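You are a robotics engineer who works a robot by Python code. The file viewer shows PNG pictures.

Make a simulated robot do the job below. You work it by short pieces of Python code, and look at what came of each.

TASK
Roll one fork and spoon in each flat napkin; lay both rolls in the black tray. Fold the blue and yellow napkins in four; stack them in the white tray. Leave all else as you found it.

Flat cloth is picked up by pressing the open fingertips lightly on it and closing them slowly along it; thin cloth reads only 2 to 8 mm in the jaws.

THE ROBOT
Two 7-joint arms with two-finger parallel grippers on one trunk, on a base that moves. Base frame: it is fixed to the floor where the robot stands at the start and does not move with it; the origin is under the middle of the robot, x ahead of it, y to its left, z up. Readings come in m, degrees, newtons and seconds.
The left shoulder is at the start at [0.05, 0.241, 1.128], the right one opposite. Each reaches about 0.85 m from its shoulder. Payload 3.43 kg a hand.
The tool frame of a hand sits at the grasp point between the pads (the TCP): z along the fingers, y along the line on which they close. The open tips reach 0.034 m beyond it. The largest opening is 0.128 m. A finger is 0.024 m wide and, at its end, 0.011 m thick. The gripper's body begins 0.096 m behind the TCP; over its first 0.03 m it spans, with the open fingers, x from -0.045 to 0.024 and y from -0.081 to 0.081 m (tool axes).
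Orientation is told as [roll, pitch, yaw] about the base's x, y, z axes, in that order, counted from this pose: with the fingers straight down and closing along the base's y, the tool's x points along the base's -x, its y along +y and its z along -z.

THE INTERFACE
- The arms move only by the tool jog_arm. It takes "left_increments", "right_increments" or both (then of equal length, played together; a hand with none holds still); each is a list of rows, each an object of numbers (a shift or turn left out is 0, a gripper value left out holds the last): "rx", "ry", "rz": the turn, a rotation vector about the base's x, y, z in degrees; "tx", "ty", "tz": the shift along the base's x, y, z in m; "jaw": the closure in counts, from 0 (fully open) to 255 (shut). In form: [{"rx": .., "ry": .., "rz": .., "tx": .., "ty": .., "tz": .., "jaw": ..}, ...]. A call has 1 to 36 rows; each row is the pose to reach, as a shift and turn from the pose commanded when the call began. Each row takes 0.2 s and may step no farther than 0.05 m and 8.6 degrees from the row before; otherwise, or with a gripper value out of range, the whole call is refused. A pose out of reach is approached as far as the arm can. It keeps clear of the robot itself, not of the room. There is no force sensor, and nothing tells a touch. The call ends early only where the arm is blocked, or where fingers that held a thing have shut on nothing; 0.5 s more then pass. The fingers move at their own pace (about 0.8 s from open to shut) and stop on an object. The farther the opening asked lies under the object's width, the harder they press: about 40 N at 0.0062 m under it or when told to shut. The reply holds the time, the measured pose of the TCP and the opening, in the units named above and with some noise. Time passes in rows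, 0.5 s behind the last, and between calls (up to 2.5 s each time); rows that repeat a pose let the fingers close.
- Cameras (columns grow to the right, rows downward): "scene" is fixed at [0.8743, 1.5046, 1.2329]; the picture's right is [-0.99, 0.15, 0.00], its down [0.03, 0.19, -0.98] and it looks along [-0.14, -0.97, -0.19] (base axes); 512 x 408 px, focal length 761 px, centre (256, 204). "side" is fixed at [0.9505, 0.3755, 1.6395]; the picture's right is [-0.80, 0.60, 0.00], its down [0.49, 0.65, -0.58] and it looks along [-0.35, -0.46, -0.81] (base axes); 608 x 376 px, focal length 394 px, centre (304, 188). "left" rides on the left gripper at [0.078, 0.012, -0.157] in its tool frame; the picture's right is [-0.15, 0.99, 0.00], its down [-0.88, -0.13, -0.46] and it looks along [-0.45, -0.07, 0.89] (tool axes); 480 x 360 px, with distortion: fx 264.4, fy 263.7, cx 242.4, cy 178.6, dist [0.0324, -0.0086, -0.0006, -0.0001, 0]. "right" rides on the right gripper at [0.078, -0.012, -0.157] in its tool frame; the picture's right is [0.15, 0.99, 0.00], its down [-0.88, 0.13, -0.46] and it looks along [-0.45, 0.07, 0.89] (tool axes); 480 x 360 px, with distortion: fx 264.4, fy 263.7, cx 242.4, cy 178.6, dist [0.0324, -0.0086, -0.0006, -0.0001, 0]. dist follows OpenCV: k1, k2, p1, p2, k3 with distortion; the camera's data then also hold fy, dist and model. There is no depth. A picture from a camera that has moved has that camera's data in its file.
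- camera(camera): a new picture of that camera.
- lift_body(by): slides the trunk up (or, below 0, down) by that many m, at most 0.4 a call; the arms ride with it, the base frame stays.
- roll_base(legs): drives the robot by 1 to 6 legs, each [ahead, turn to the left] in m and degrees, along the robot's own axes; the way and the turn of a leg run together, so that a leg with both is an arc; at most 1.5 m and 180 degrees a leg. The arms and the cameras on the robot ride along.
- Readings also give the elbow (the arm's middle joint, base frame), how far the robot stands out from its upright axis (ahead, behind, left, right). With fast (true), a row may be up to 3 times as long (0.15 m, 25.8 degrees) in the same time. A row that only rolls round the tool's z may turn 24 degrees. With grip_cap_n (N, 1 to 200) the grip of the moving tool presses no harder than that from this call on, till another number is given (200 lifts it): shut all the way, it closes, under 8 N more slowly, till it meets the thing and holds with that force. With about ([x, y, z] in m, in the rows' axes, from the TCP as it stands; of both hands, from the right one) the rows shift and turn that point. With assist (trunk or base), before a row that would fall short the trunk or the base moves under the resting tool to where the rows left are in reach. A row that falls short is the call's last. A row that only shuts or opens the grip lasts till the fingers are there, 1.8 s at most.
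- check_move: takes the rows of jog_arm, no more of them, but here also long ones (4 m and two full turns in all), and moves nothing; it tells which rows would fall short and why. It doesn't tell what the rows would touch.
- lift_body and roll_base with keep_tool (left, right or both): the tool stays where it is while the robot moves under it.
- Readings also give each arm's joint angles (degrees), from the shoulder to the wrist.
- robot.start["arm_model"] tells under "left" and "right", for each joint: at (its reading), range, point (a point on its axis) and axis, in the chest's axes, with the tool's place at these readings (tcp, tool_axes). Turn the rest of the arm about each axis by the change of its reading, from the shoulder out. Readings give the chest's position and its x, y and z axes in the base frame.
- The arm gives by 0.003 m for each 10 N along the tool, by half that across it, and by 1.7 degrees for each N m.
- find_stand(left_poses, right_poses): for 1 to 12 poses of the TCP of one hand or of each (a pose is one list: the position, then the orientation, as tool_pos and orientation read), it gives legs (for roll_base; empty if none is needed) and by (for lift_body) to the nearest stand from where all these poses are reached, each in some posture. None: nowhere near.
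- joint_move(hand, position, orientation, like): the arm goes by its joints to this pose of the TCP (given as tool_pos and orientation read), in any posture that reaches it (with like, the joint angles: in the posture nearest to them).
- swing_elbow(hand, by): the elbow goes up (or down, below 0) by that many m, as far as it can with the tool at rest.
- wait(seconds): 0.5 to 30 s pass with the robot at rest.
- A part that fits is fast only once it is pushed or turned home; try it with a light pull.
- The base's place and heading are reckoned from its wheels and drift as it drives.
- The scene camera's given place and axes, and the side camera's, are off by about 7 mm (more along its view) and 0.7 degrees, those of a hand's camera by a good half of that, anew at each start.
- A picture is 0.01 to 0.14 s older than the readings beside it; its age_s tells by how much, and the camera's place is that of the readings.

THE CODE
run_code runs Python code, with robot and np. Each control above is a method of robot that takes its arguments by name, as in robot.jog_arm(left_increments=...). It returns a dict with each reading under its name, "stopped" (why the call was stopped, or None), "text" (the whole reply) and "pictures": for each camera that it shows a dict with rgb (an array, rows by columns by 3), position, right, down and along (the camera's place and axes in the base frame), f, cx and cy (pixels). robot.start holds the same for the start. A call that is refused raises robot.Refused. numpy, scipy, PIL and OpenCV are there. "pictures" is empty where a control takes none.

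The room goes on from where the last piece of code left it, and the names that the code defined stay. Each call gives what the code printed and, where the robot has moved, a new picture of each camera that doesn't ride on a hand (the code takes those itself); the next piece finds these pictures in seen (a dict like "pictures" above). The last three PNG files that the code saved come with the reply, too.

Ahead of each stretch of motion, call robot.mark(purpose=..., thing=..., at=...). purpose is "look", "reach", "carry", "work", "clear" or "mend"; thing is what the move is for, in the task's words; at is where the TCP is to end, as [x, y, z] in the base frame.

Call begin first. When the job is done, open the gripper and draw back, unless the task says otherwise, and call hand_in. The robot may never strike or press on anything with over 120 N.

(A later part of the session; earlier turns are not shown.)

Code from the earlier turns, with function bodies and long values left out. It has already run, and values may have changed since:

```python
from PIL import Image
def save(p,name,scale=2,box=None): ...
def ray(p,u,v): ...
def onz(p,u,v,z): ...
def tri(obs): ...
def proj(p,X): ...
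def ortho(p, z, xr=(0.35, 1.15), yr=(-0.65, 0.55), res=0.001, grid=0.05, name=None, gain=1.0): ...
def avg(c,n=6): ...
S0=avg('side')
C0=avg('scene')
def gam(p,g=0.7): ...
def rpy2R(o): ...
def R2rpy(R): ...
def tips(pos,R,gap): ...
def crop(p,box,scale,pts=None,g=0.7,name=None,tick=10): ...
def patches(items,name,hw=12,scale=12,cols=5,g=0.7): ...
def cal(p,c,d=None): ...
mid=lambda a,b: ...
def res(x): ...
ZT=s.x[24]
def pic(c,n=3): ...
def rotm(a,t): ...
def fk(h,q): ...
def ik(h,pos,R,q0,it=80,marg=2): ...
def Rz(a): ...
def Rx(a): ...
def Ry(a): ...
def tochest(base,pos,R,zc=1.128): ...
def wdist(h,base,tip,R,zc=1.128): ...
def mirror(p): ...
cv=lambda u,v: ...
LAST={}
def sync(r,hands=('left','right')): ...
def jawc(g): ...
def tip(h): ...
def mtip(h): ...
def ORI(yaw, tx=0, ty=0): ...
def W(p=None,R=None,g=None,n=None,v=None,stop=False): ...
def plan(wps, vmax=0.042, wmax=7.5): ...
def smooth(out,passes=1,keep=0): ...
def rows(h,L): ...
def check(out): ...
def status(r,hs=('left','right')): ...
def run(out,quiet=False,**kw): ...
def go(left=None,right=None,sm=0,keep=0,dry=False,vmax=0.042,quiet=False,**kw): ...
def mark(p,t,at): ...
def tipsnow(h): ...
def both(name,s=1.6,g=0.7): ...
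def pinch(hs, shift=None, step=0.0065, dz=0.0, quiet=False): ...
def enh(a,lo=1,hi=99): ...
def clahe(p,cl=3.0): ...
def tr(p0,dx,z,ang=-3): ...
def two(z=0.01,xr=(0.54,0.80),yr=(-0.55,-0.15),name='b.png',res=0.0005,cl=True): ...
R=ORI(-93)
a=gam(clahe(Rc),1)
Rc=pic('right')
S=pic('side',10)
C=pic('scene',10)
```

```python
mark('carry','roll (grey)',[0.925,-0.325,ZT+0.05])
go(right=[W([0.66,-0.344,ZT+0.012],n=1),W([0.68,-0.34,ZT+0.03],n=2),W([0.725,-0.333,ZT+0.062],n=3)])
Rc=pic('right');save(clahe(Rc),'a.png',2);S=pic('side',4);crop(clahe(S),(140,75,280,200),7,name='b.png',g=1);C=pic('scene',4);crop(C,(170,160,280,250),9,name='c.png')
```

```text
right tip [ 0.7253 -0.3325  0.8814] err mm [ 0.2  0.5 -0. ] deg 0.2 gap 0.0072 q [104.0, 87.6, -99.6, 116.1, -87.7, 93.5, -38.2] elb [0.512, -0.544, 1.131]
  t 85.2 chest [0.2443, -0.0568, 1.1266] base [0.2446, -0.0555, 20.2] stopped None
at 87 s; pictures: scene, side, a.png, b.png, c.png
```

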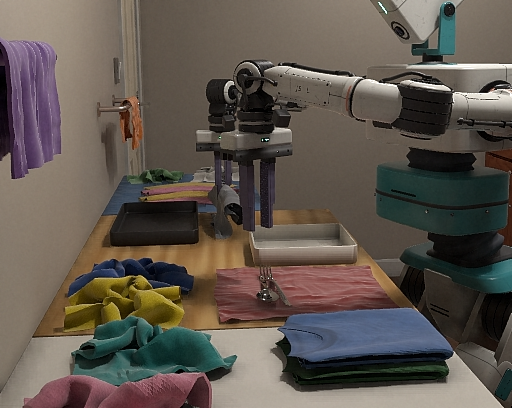

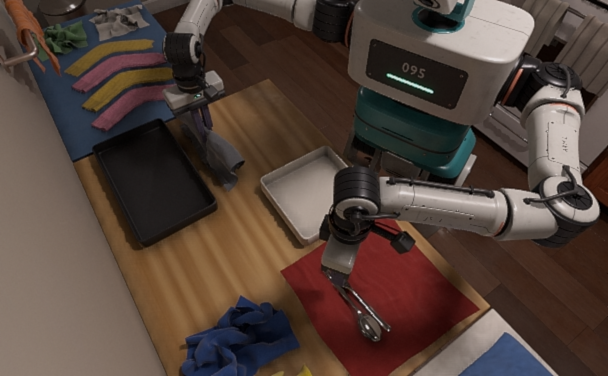

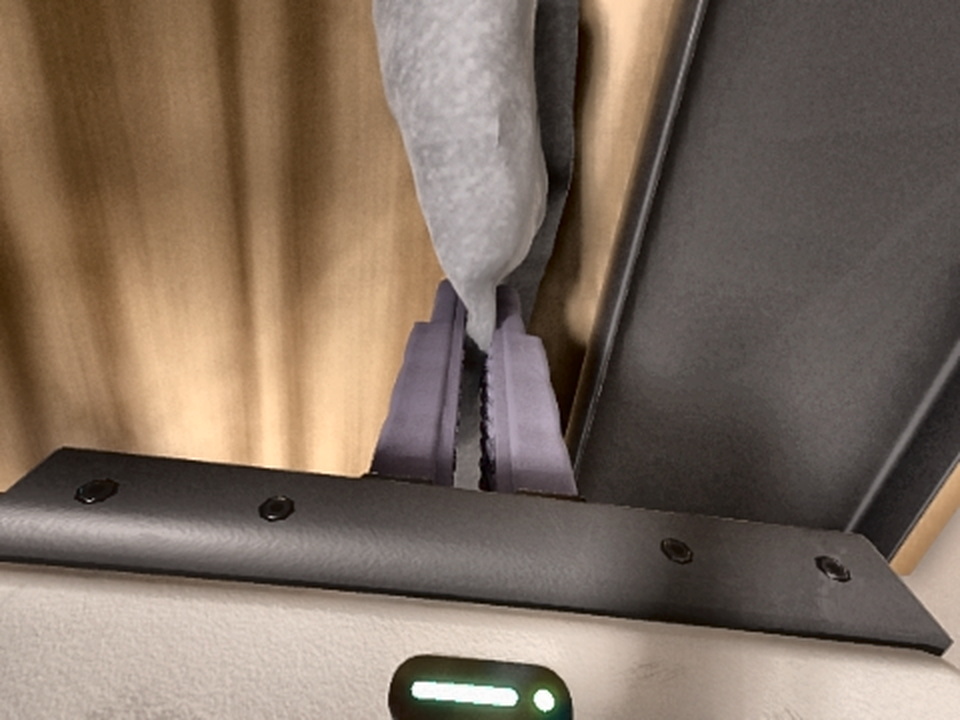

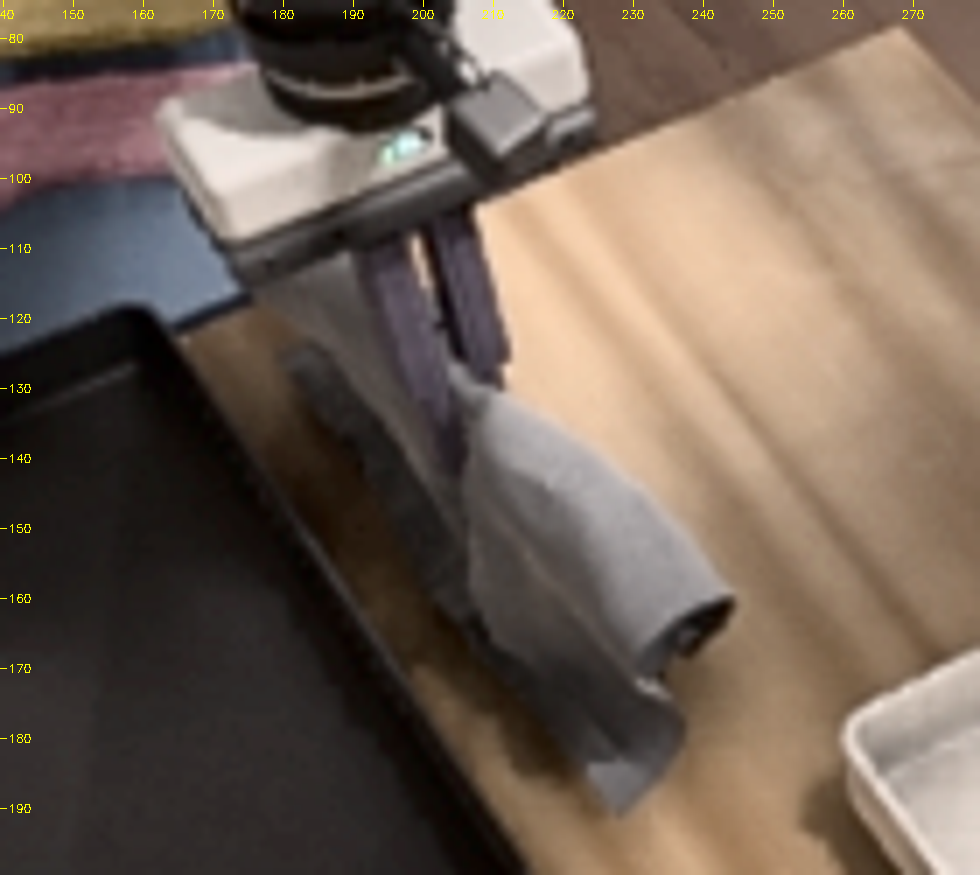

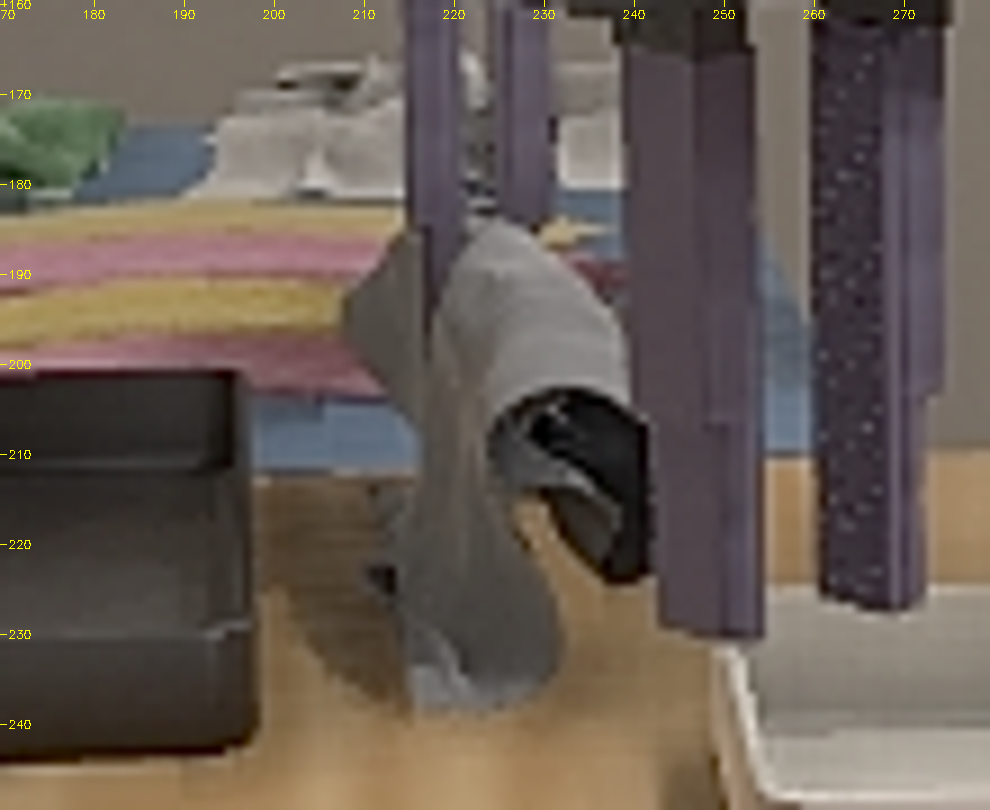

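```python
path=[(0.765,-0.325,0.074),(0.80,-0.32,0.075),(0.83,-0.319,0.066),(0.855,-0.319,0.049),(0.88,-0.32,0.034),(0.903,-0.321,0.023),(0.922,-0.322,0.016)]
w=[W([x,y,ZT+z],ORI(-92.7,-3*(x>0.85)),v=0.03) for x,y,z in path]
r=go(right=w,dry=True)
if 'every row' in r['text']:
    go(right=w)
    Rc=pic('right');save(clahe(Rc),'a.png',2);S=pic('side',4);crop(clahe(S),(80,95,230,255),6,name='b.png',g=1);C=pic('scene',4);crop(C,(100,160,210,250),9,name='c.png')
```

```text
check (11 rows): every row is in reach
  right tip [ 0.9219 -0.3221  0.8351] err mm [-0.   0.  -0.3] deg 0.3 gap 0.0072 q [95.8, 57.2, -104.3, 64.4, -84.5, 80.4, -60.6] elb [0.633, -0.437, 1.14]
  t 92.9 chest [0.2444, -0.0568, 1.1264] base [0.2446, -0.0555, 20.2] stopped None
at 95 s; pictures: scene, side, a.png, b.png, c.png
```

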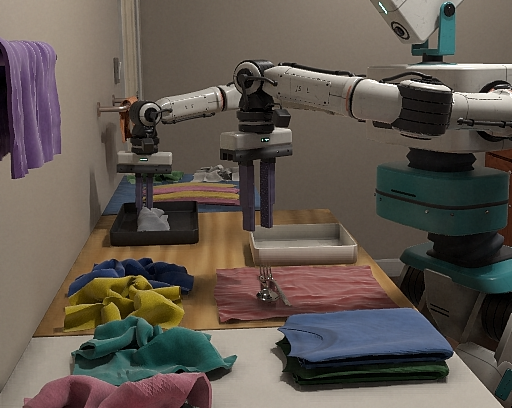

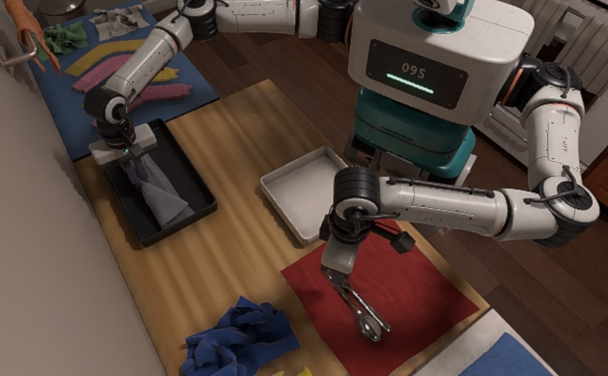

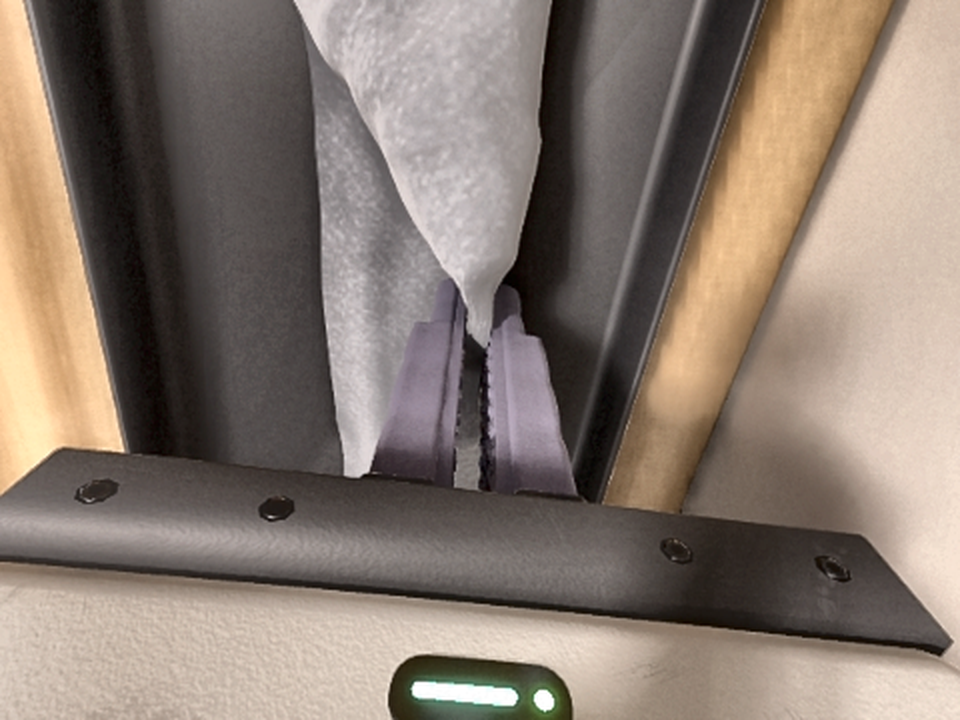

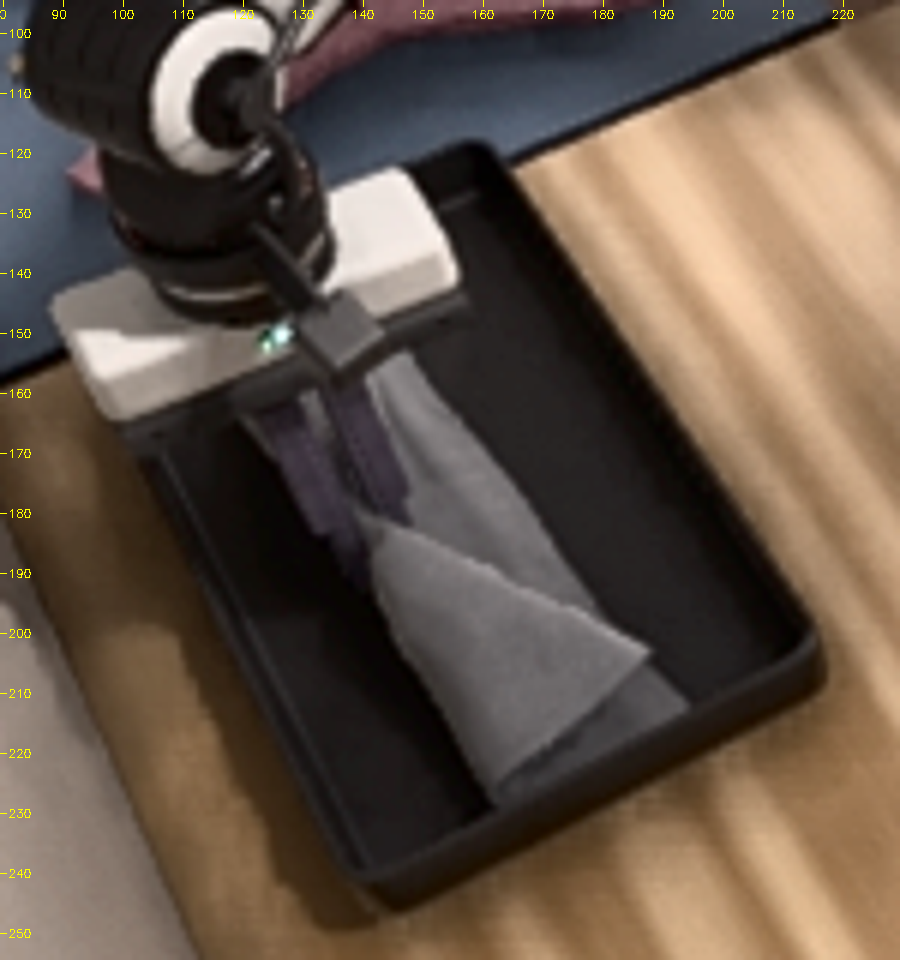

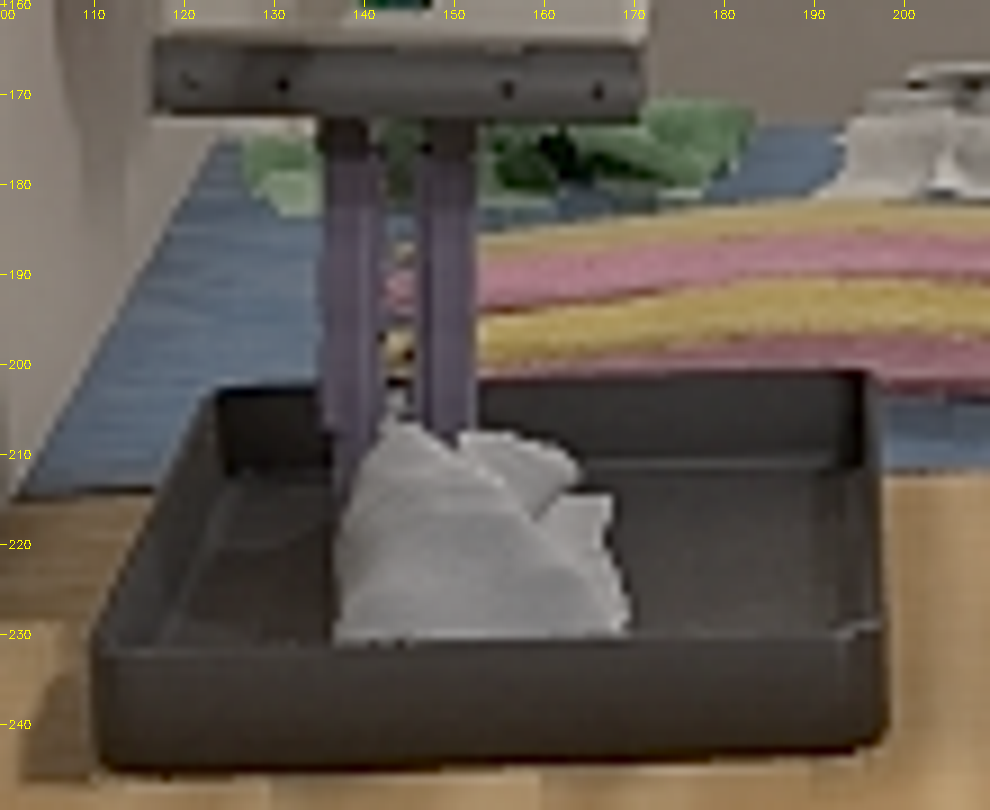

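```python
mark('work','roll (grey)',[0.922,-0.323,ZT+0.045])
go(right=[W([0.943,-0.324,ZT+0.017],ORI(-92.7,-20),n=3),W([0.942,-0.324,ZT+0.016],ORI(-92.7,-38),n=3)])
S=pic('side',3);a=crop(clahe(S),(80,95,230,255),5,g=1)
mark('clear','roll (grey)',[0.85,-0.32,ZT+0.13])
Rr=ORI(-92.7,-38);ax=Rr[:,2];yv=Rr[:,1]*np.sign(Rr[2,1]);p=tip('right')
go(right=[W(g=0.017,n=1),W(p+yv*0.005,g=0.026,n=1),W(p+yv*0.009,n=1),W(p+yv*0.012-ax*0.03,n=2),W(p+yv*0.02-ax*0.075,n=2),W([0.87,-0.32,ZT+0.12],ORI(-92.7,-15),0.03)])
Rc=pic('right');save(clahe(Rc),'a.png',2);S=pic('side',4);Image.fromarray(np.hstack([a,crop(clahe(S),(80,95,230,255),5,g=1)])).save('b.png');C=pic('scene',4);crop(C,(100,160,210,250),9,name='c.png')
```

```text
right tip [ 0.9415 -0.3239  0.835 ] err mm [-0.5  0.1 -0.4] deg 0.1 gap 0.0072 q [95.0, 77.5, -110.1, 102.6, -126.4, 51.5, -25.8] elb [0.558, -0.516, 1.127]
  t 97.1 chest [0.2445, -0.0566, 1.1267] base [0.2446, -0.0555, 20.2] stopped None
  right tip [ 0.8697 -0.3202  0.9395] err mm [-0.3 -0.4  0.1] deg 0.4 gap 0.03 q [108.8, 74.5, -99.8, 96.7, -93.8, 86.4, -45.3] elb [0.568, -0.507, 1.158]
  t 100.7 chest [0.2442, -0.0568, 1.1286] base [0.2446, -0.0555, 20.2] stopped None
at 101 s; pictures: scene, side, a.png, b.png, c.png
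```

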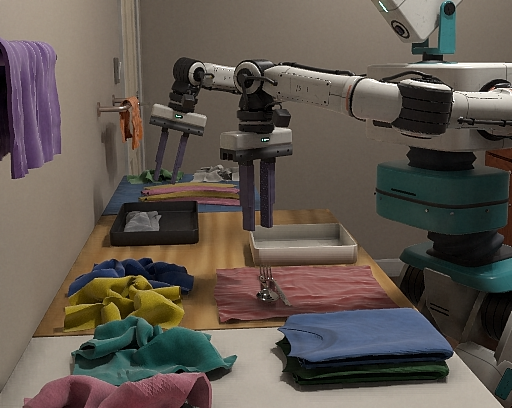

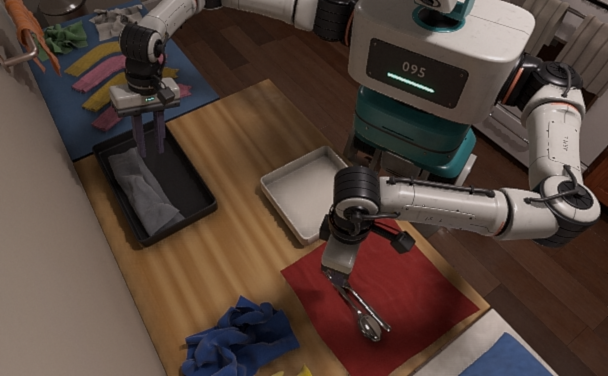

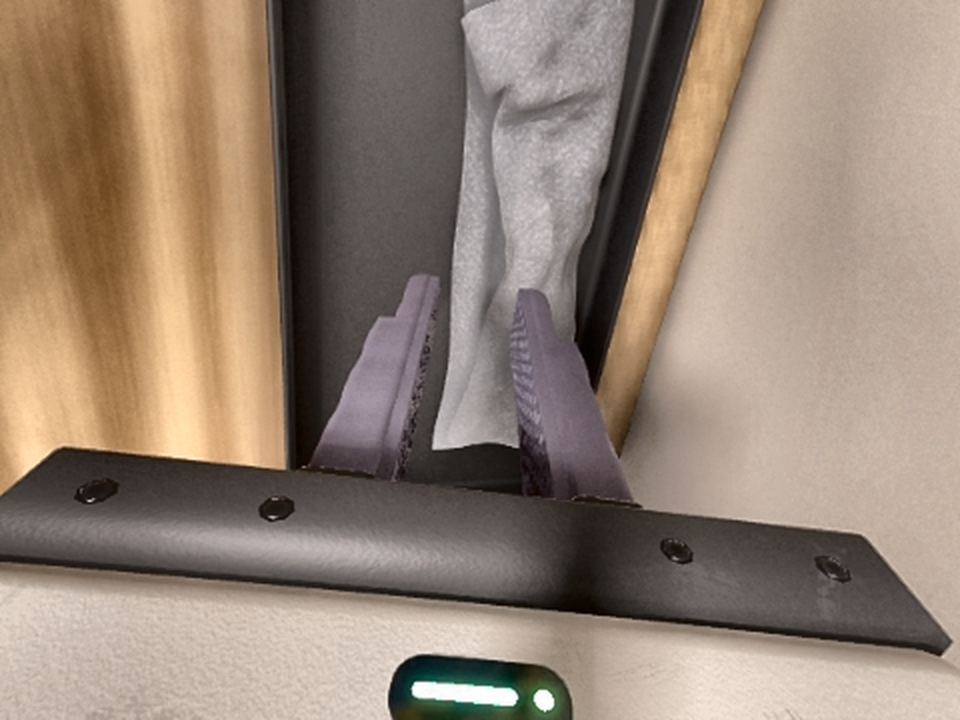

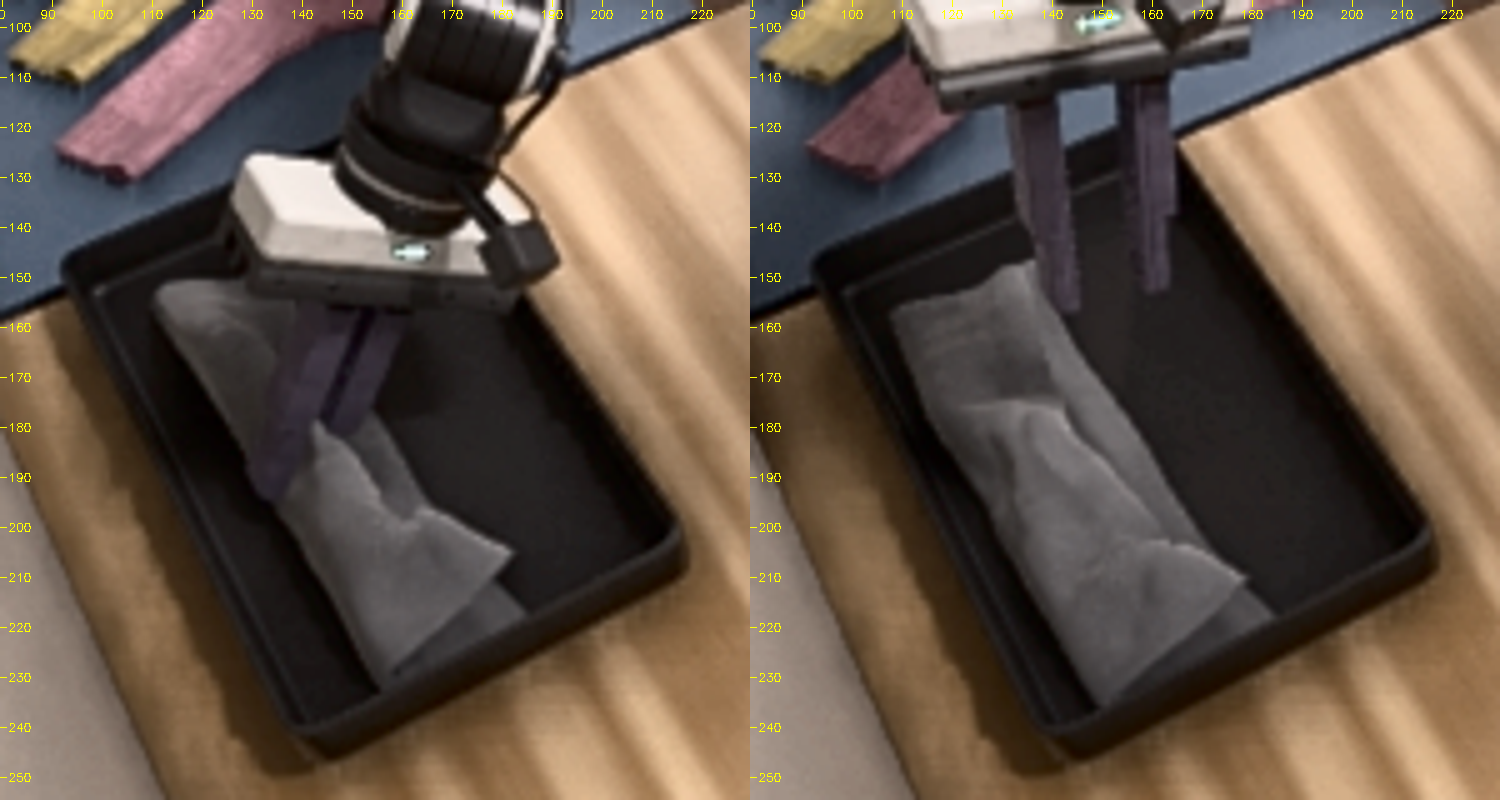

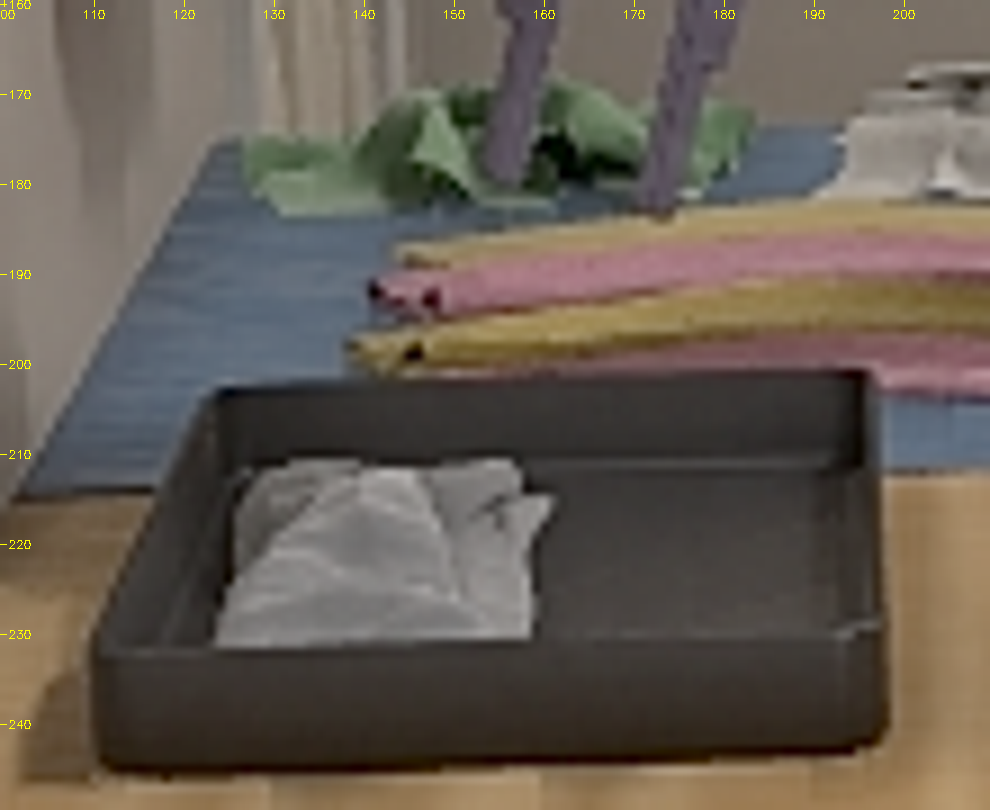

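```python
Image.fromarray(np.hstack([ortho(clahe(p),ZT+0.012,xr=(0.76,1.02),yr=(-0.54,-0.14),res=0.0005,grid=0.02) for p in (Rc,S)])).save('b.png')
Lc=pic('left')
Image.fromarray(np.hstack([ortho(p,ZT+0.003,xr=(0.44,0.86),yr=(0.02,0.42),res=0.0005,grid=0.02,gain=1.4) for p in (Lc,S)])).save('a.png')
```

```text
at 101 s; pictures: b.png, a.png
```

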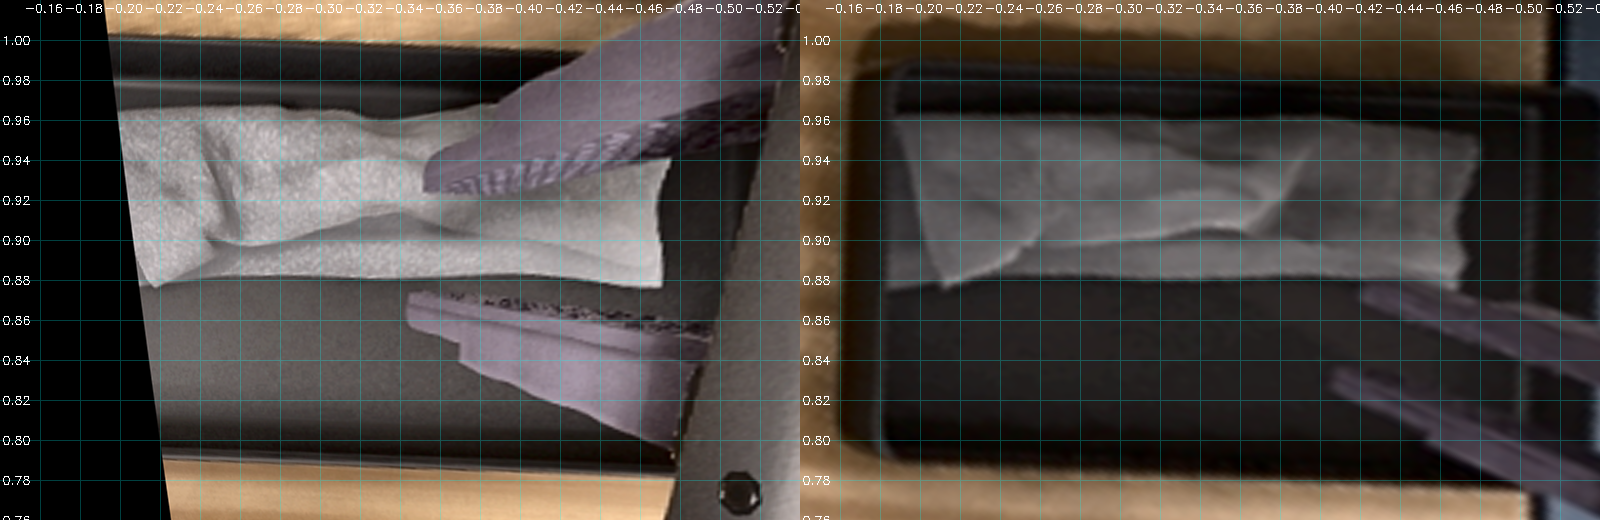

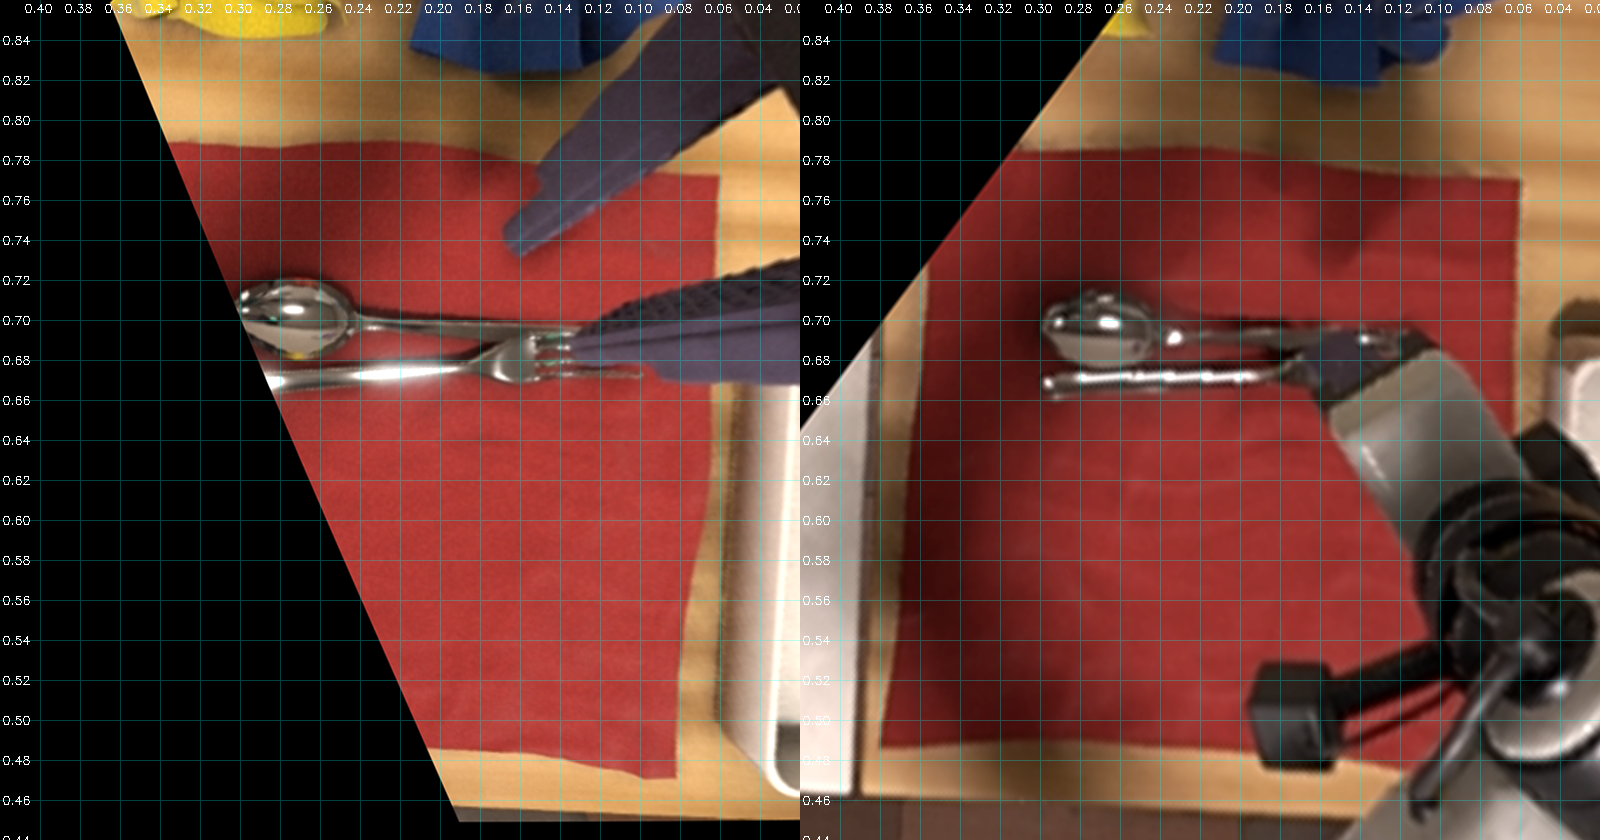

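```python
mark('reach','flat napkin (red)',[0.766,0.308,ZT+0.034])
R=ORI(-93)
wl=[W([0.75,0.29,ZT+0.10],R,0.03),W([0.766,0.308,ZT+0.06]),W([0.766,0.308,ZT+0.035])]
wr=[W([0.79,-0.02,ZT+0.10],R,0.03),W([0.753,0.10,ZT+0.06]),W([0.753,0.108,ZT+0.035])]
r=go(left=wl,right=wr,sm=1,dry=True)
if 'every row' in r['text']:
    go(left=wl,right=wr,sm=1)
    Lc,Rc=both('a.png');two(0.002,xr=(0.62,0.9),yr=(0.02,0.42),cl=False)
```

```text
check (13 rows): every row is in reach
  left tip [0.7661 0.3081 0.8547] err mm [0.  0.1 0.3] deg 0.2 gap 0.0297 q [88.8, 16.4, -87.2, 49.7, 87.5, -91.0, -80.0] elb [0.468, 0.356, 1.119]
  right tip [0.7528 0.1084 0.8541] err mm [-0.1  0.5 -0.3] deg 0.1 gap 0.03 q [95.5, 7.7, -99.4, 66.4, -81.4, 84.3, -9.0] elb [0.672, -0.179, 1.151]
  t 103.9 chest [0.2444, -0.0567, 1.1247] base [0.2446, -0.0555, 20.2] stopped None
at 104 s; pictures: scene, side, a.png, b.png
```

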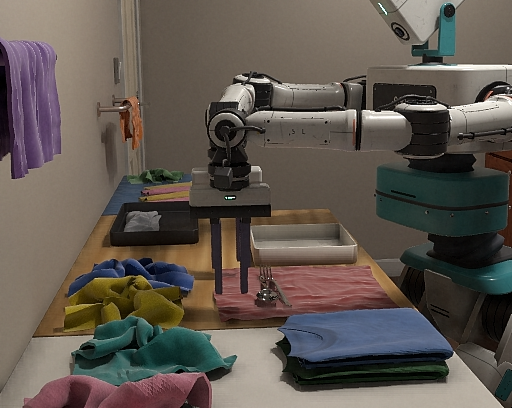

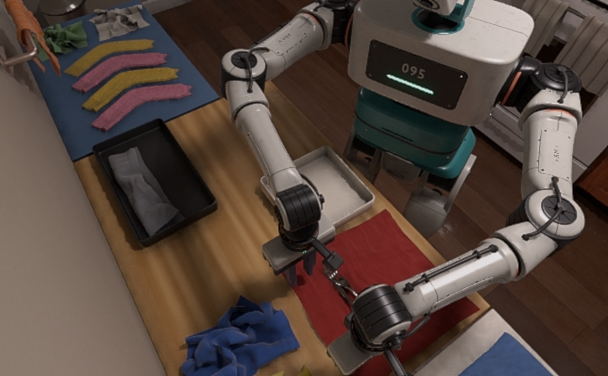

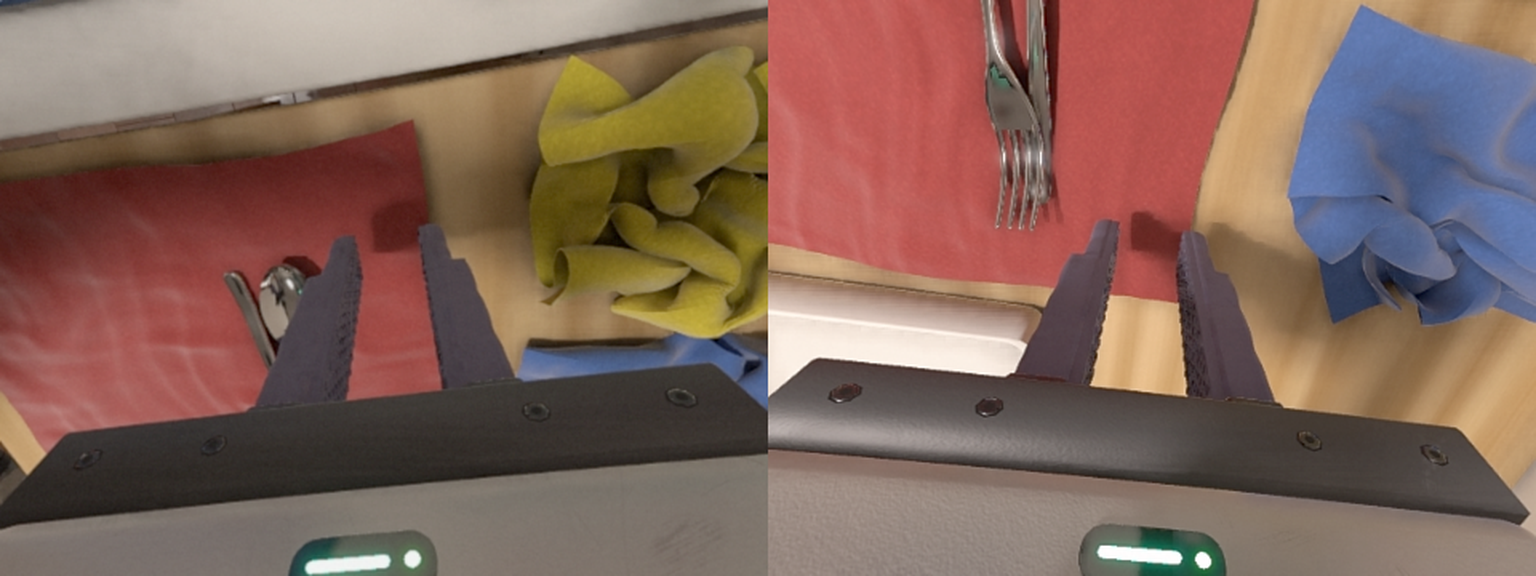

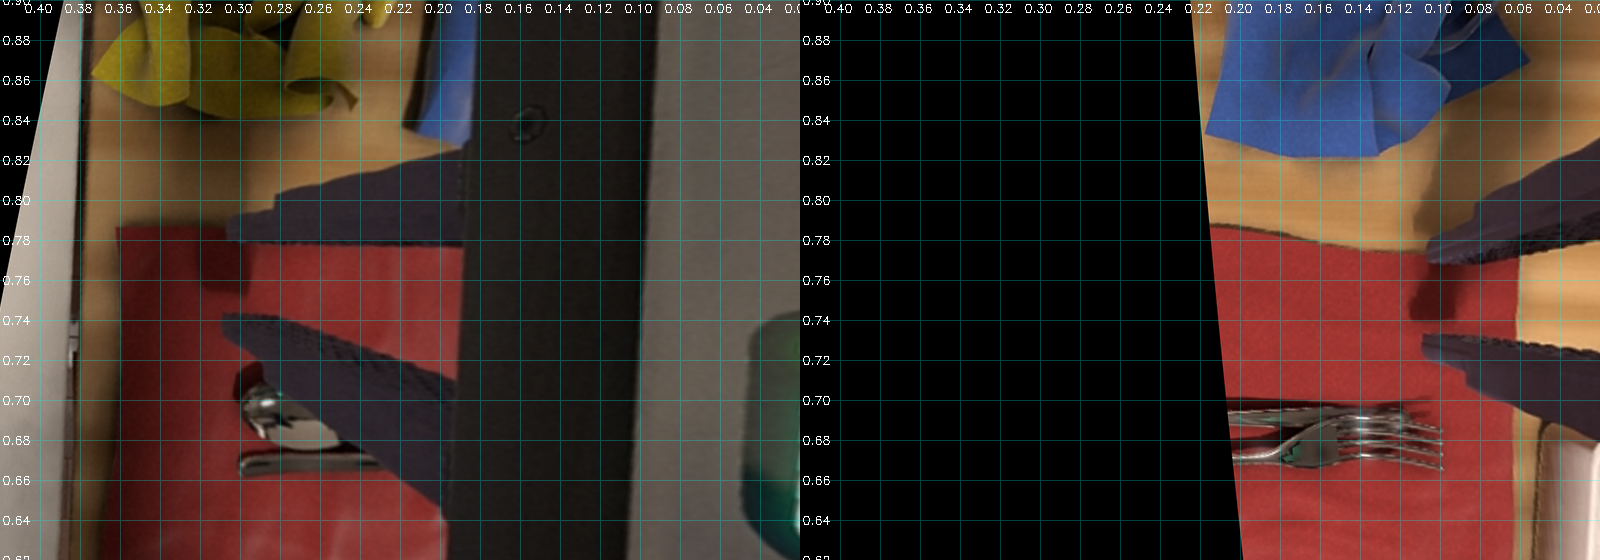

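```python
go(left=[W([0.7655,0.316,ZT+0.012],n=1),W([0.7655,0.316,ZT+0.0002],n=2)],right=[W([0.753,0.102,ZT+0.012],n=1),W([0.753,0.102,ZT+0.0002],n=2)],grip_cap_n=200)
mark('work','flat napkin (red)',[0.60,0.325,ZT+0.06])
pinch(['left','right'],{'left':[-0.011,0.0006,0],'right':[-0.011,0.0006,0]})
assert min(LAST['left_finger_gap'],LAST['right_finger_gap'])>0.001
pl,pr=tip('left'),tip('right')
arc=[(-0.006,0.018,-4),(-0.022,0.036,-10),(-0.045,0.047,-17),(-0.072,0.05,-23),(-0.10,0.046,-27),(-0.125,0.04,-30)]
wl=[W(tr(pl,d,z),ORI(-93,l)) for d,z,l in arc];wr=[W(tr(pr,d,z),ORI(-93,l*0.7)) for d,z,l in arc]
r=go(left=wl+[W(tr(pl,-0.16,0.025))],right=wr+[W(tr(pr,-0.16,0.025))],dry=True)
if 'every row' in r['text']:
    go(left=wl,right=wr)
    Lc,Rc=both('a.png');two(0.008,xr=(0.54,0.8),yr=(0.02,0.42));C=pic('scene');crop(C,(220,230,360,335),7,name='c.png')
```

```text
left tip [0.7655 0.316  0.8211] err mm [-0.2  0.   1.5] deg 0.3 gap 0.0297 q [85.3, 16.7, -87.5, 48.5, 85.8, -87.7, -81.4] elb [0.467, 0.357, 1.103]
  right tip [0.7526 0.1021 0.8208] err mm [-0.4  0.1  1.2] deg 0.0 gap 0.03 q [93.1, 8.5, -102.4, 67.6, -82.5, 80.2, -8.7] elb [0.674, -0.184, 1.139]
  t 105.0 chest [0.2438, -0.0569, 1.1269] base [0.2446, -0.0555, 20.2] stopped None
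  left tip [0.7546 0.3158 0.8212] err mm [ 0.  -0.9  1.6] deg 0.3 gap 0.0018 q [85.1, 19.3, -87.3, 53.7, 85.5, -88.0, -78.9] elb [0.459, 0.369, 1.102]
  right tip [0.7419 0.1024 0.8209] err mm [-0.2 -0.3  1.3] deg 0.2 gap 0.0018 q [93.4, 9.2, -102.5, 70.8, -82.9, 79.7, -6.2] elb [0.675, -0.187, 1.141]
  t 106.8 chest [0.2439, -0.0569, 1.1267] base [0.2446, -0.0555, 20.2] stopped None
check (7 rows): every row is in reach
  left tip [0.6299 0.3224 0.8599] err mm [ 0.2 -0.5  0.5] deg 0.4 gap 0.0018 q [78.2, 65.8, -83.2, 124.4, 64.3, -66.1, -50.8] elb [0.247, 0.494, 1.099]
  right tip [0.6174 0.1089 0.8591] err mm [ 0.3 -0.1 -0.3] deg 0.3 gap 0.0018 q [104.9, 0.5, -105.4, 105.0, -96.7, 83.4, 37.7] elb [0.651, -0.146, 1.201]
  t 108.7 chest [0.2446, -0.0568, 1.1267] base [0.2446, -0.0555, 20.2] stopped None
at 109 s; pictures: scene, side, a.png, b.png, c.png
```

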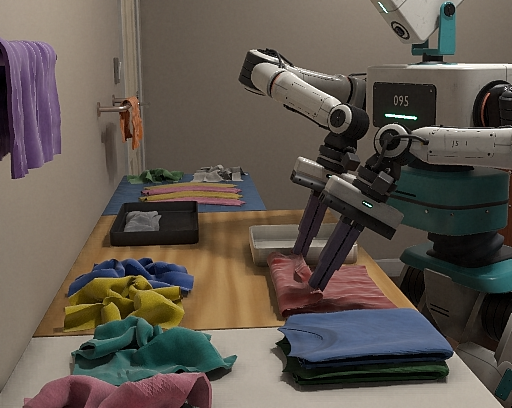

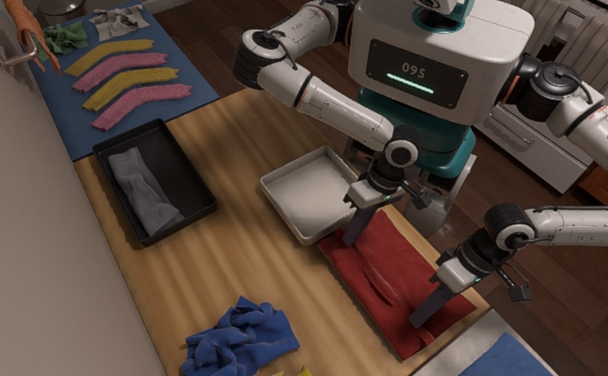

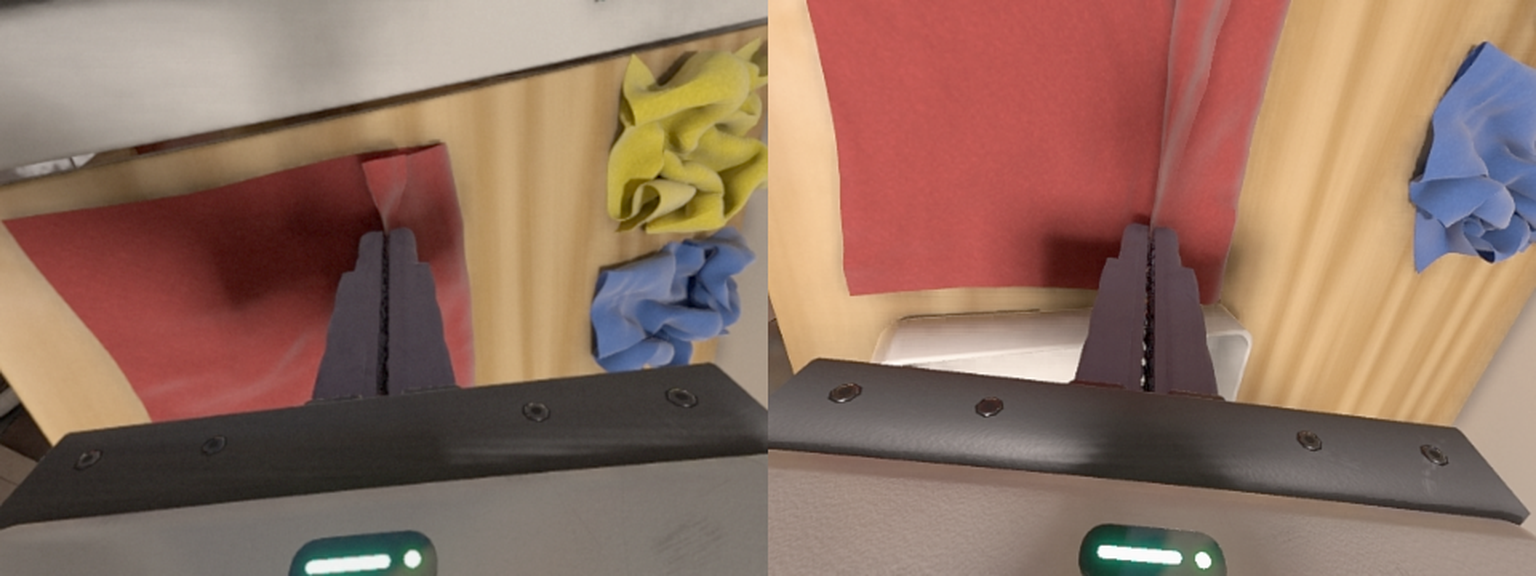

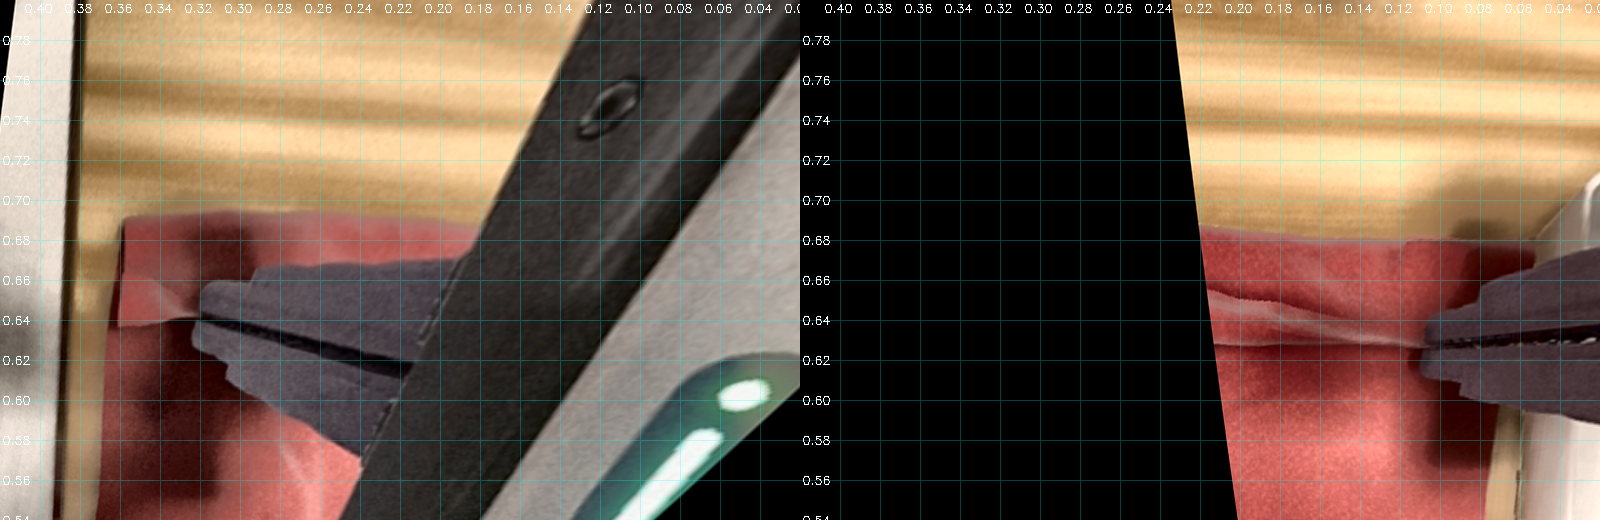

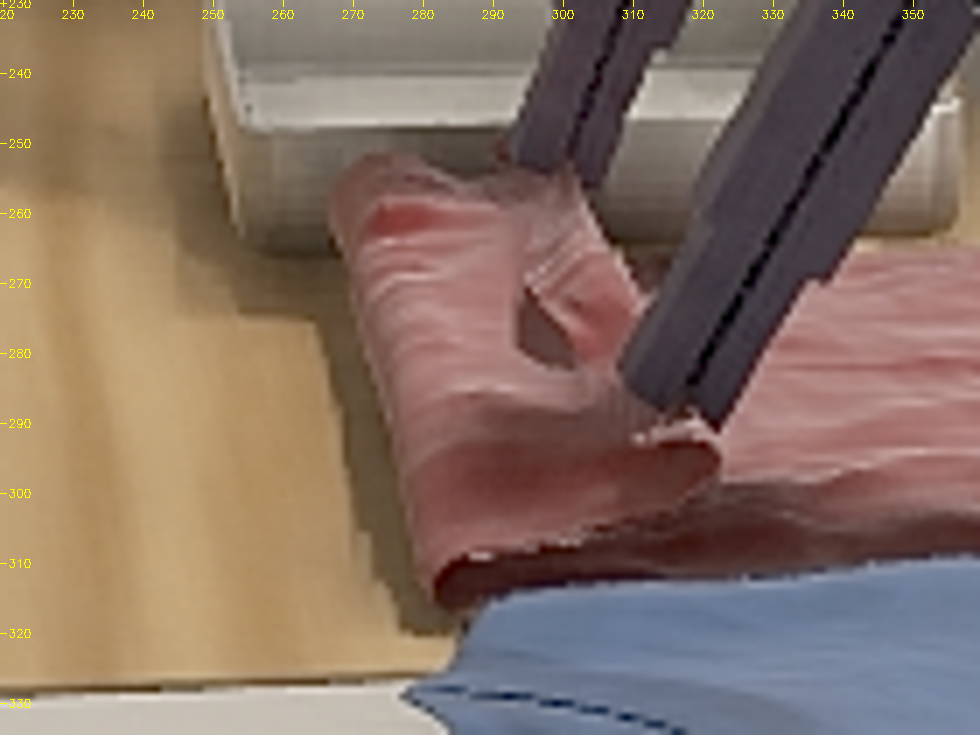

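```python
go(left=[W(tr(pl,-0.142,0.032),n=1),W(tr(pl,-0.157,0.021),n=1)],right=[W(tr(pr,-0.142,0.032),n=1),W(tr(pr,-0.157,0.021),n=1)],quiet=True)
mark('reach','flat napkin (red)',[0.512,0.33,ZT+0.034])
R=ORI(-93)
wl=[W(g=0.018),W(tr(pl,-0.185,0.028),ORI(-93,-24),n=2),W([0.53,0.328,ZT+0.05],ORI(-93,-6),0.03),W([0.511,0.33,ZT+0.04],R)]
wr=[W(g=0.018),W(tr(pr,-0.185,0.028),ORI(-93,-16),n=2),W([0.52,0.12,ZT+0.05],ORI(-93,-4),0.03),W([0.498,0.125,ZT+0.04],R)]
r=go(left=wl,right=wr,dry=True)
if 'every row' in r['text']:
    go(left=wl,right=wr)
    Lc,Rc=both('a.png');two(0.003,xr=(0.44,0.72),yr=(0.02,0.42));C=pic('scene');crop(C,(220,230,360,335),7,name='c.png')
```

```text
check (7 rows): every row is in reach
  left tip [0.5108 0.3299 0.8602] err mm [-0.3 -0.1  0.8] deg 0.2 gap 0.0297 q [85.8, 64.1, -84.4, 121.2, 89.2, -92.4, -56.3] elb [0.258, 0.493, 1.117]
  right tip [0.4977 0.1252 0.8592] err mm [-0.4  0.3 -0.2] deg 0.1 gap 0.0297 q [98.2, -2.3, -96.0, 103.3, -83.4, 82.1, 37.8] elb [0.651, -0.13, 1.169]
  t 112.3 chest [0.2444, -0.0568, 1.1266] base [0.2446, -0.0555, 20.2] stopped None
at 112 s; pictures: scene, side, a.png, b.png, c.png
```

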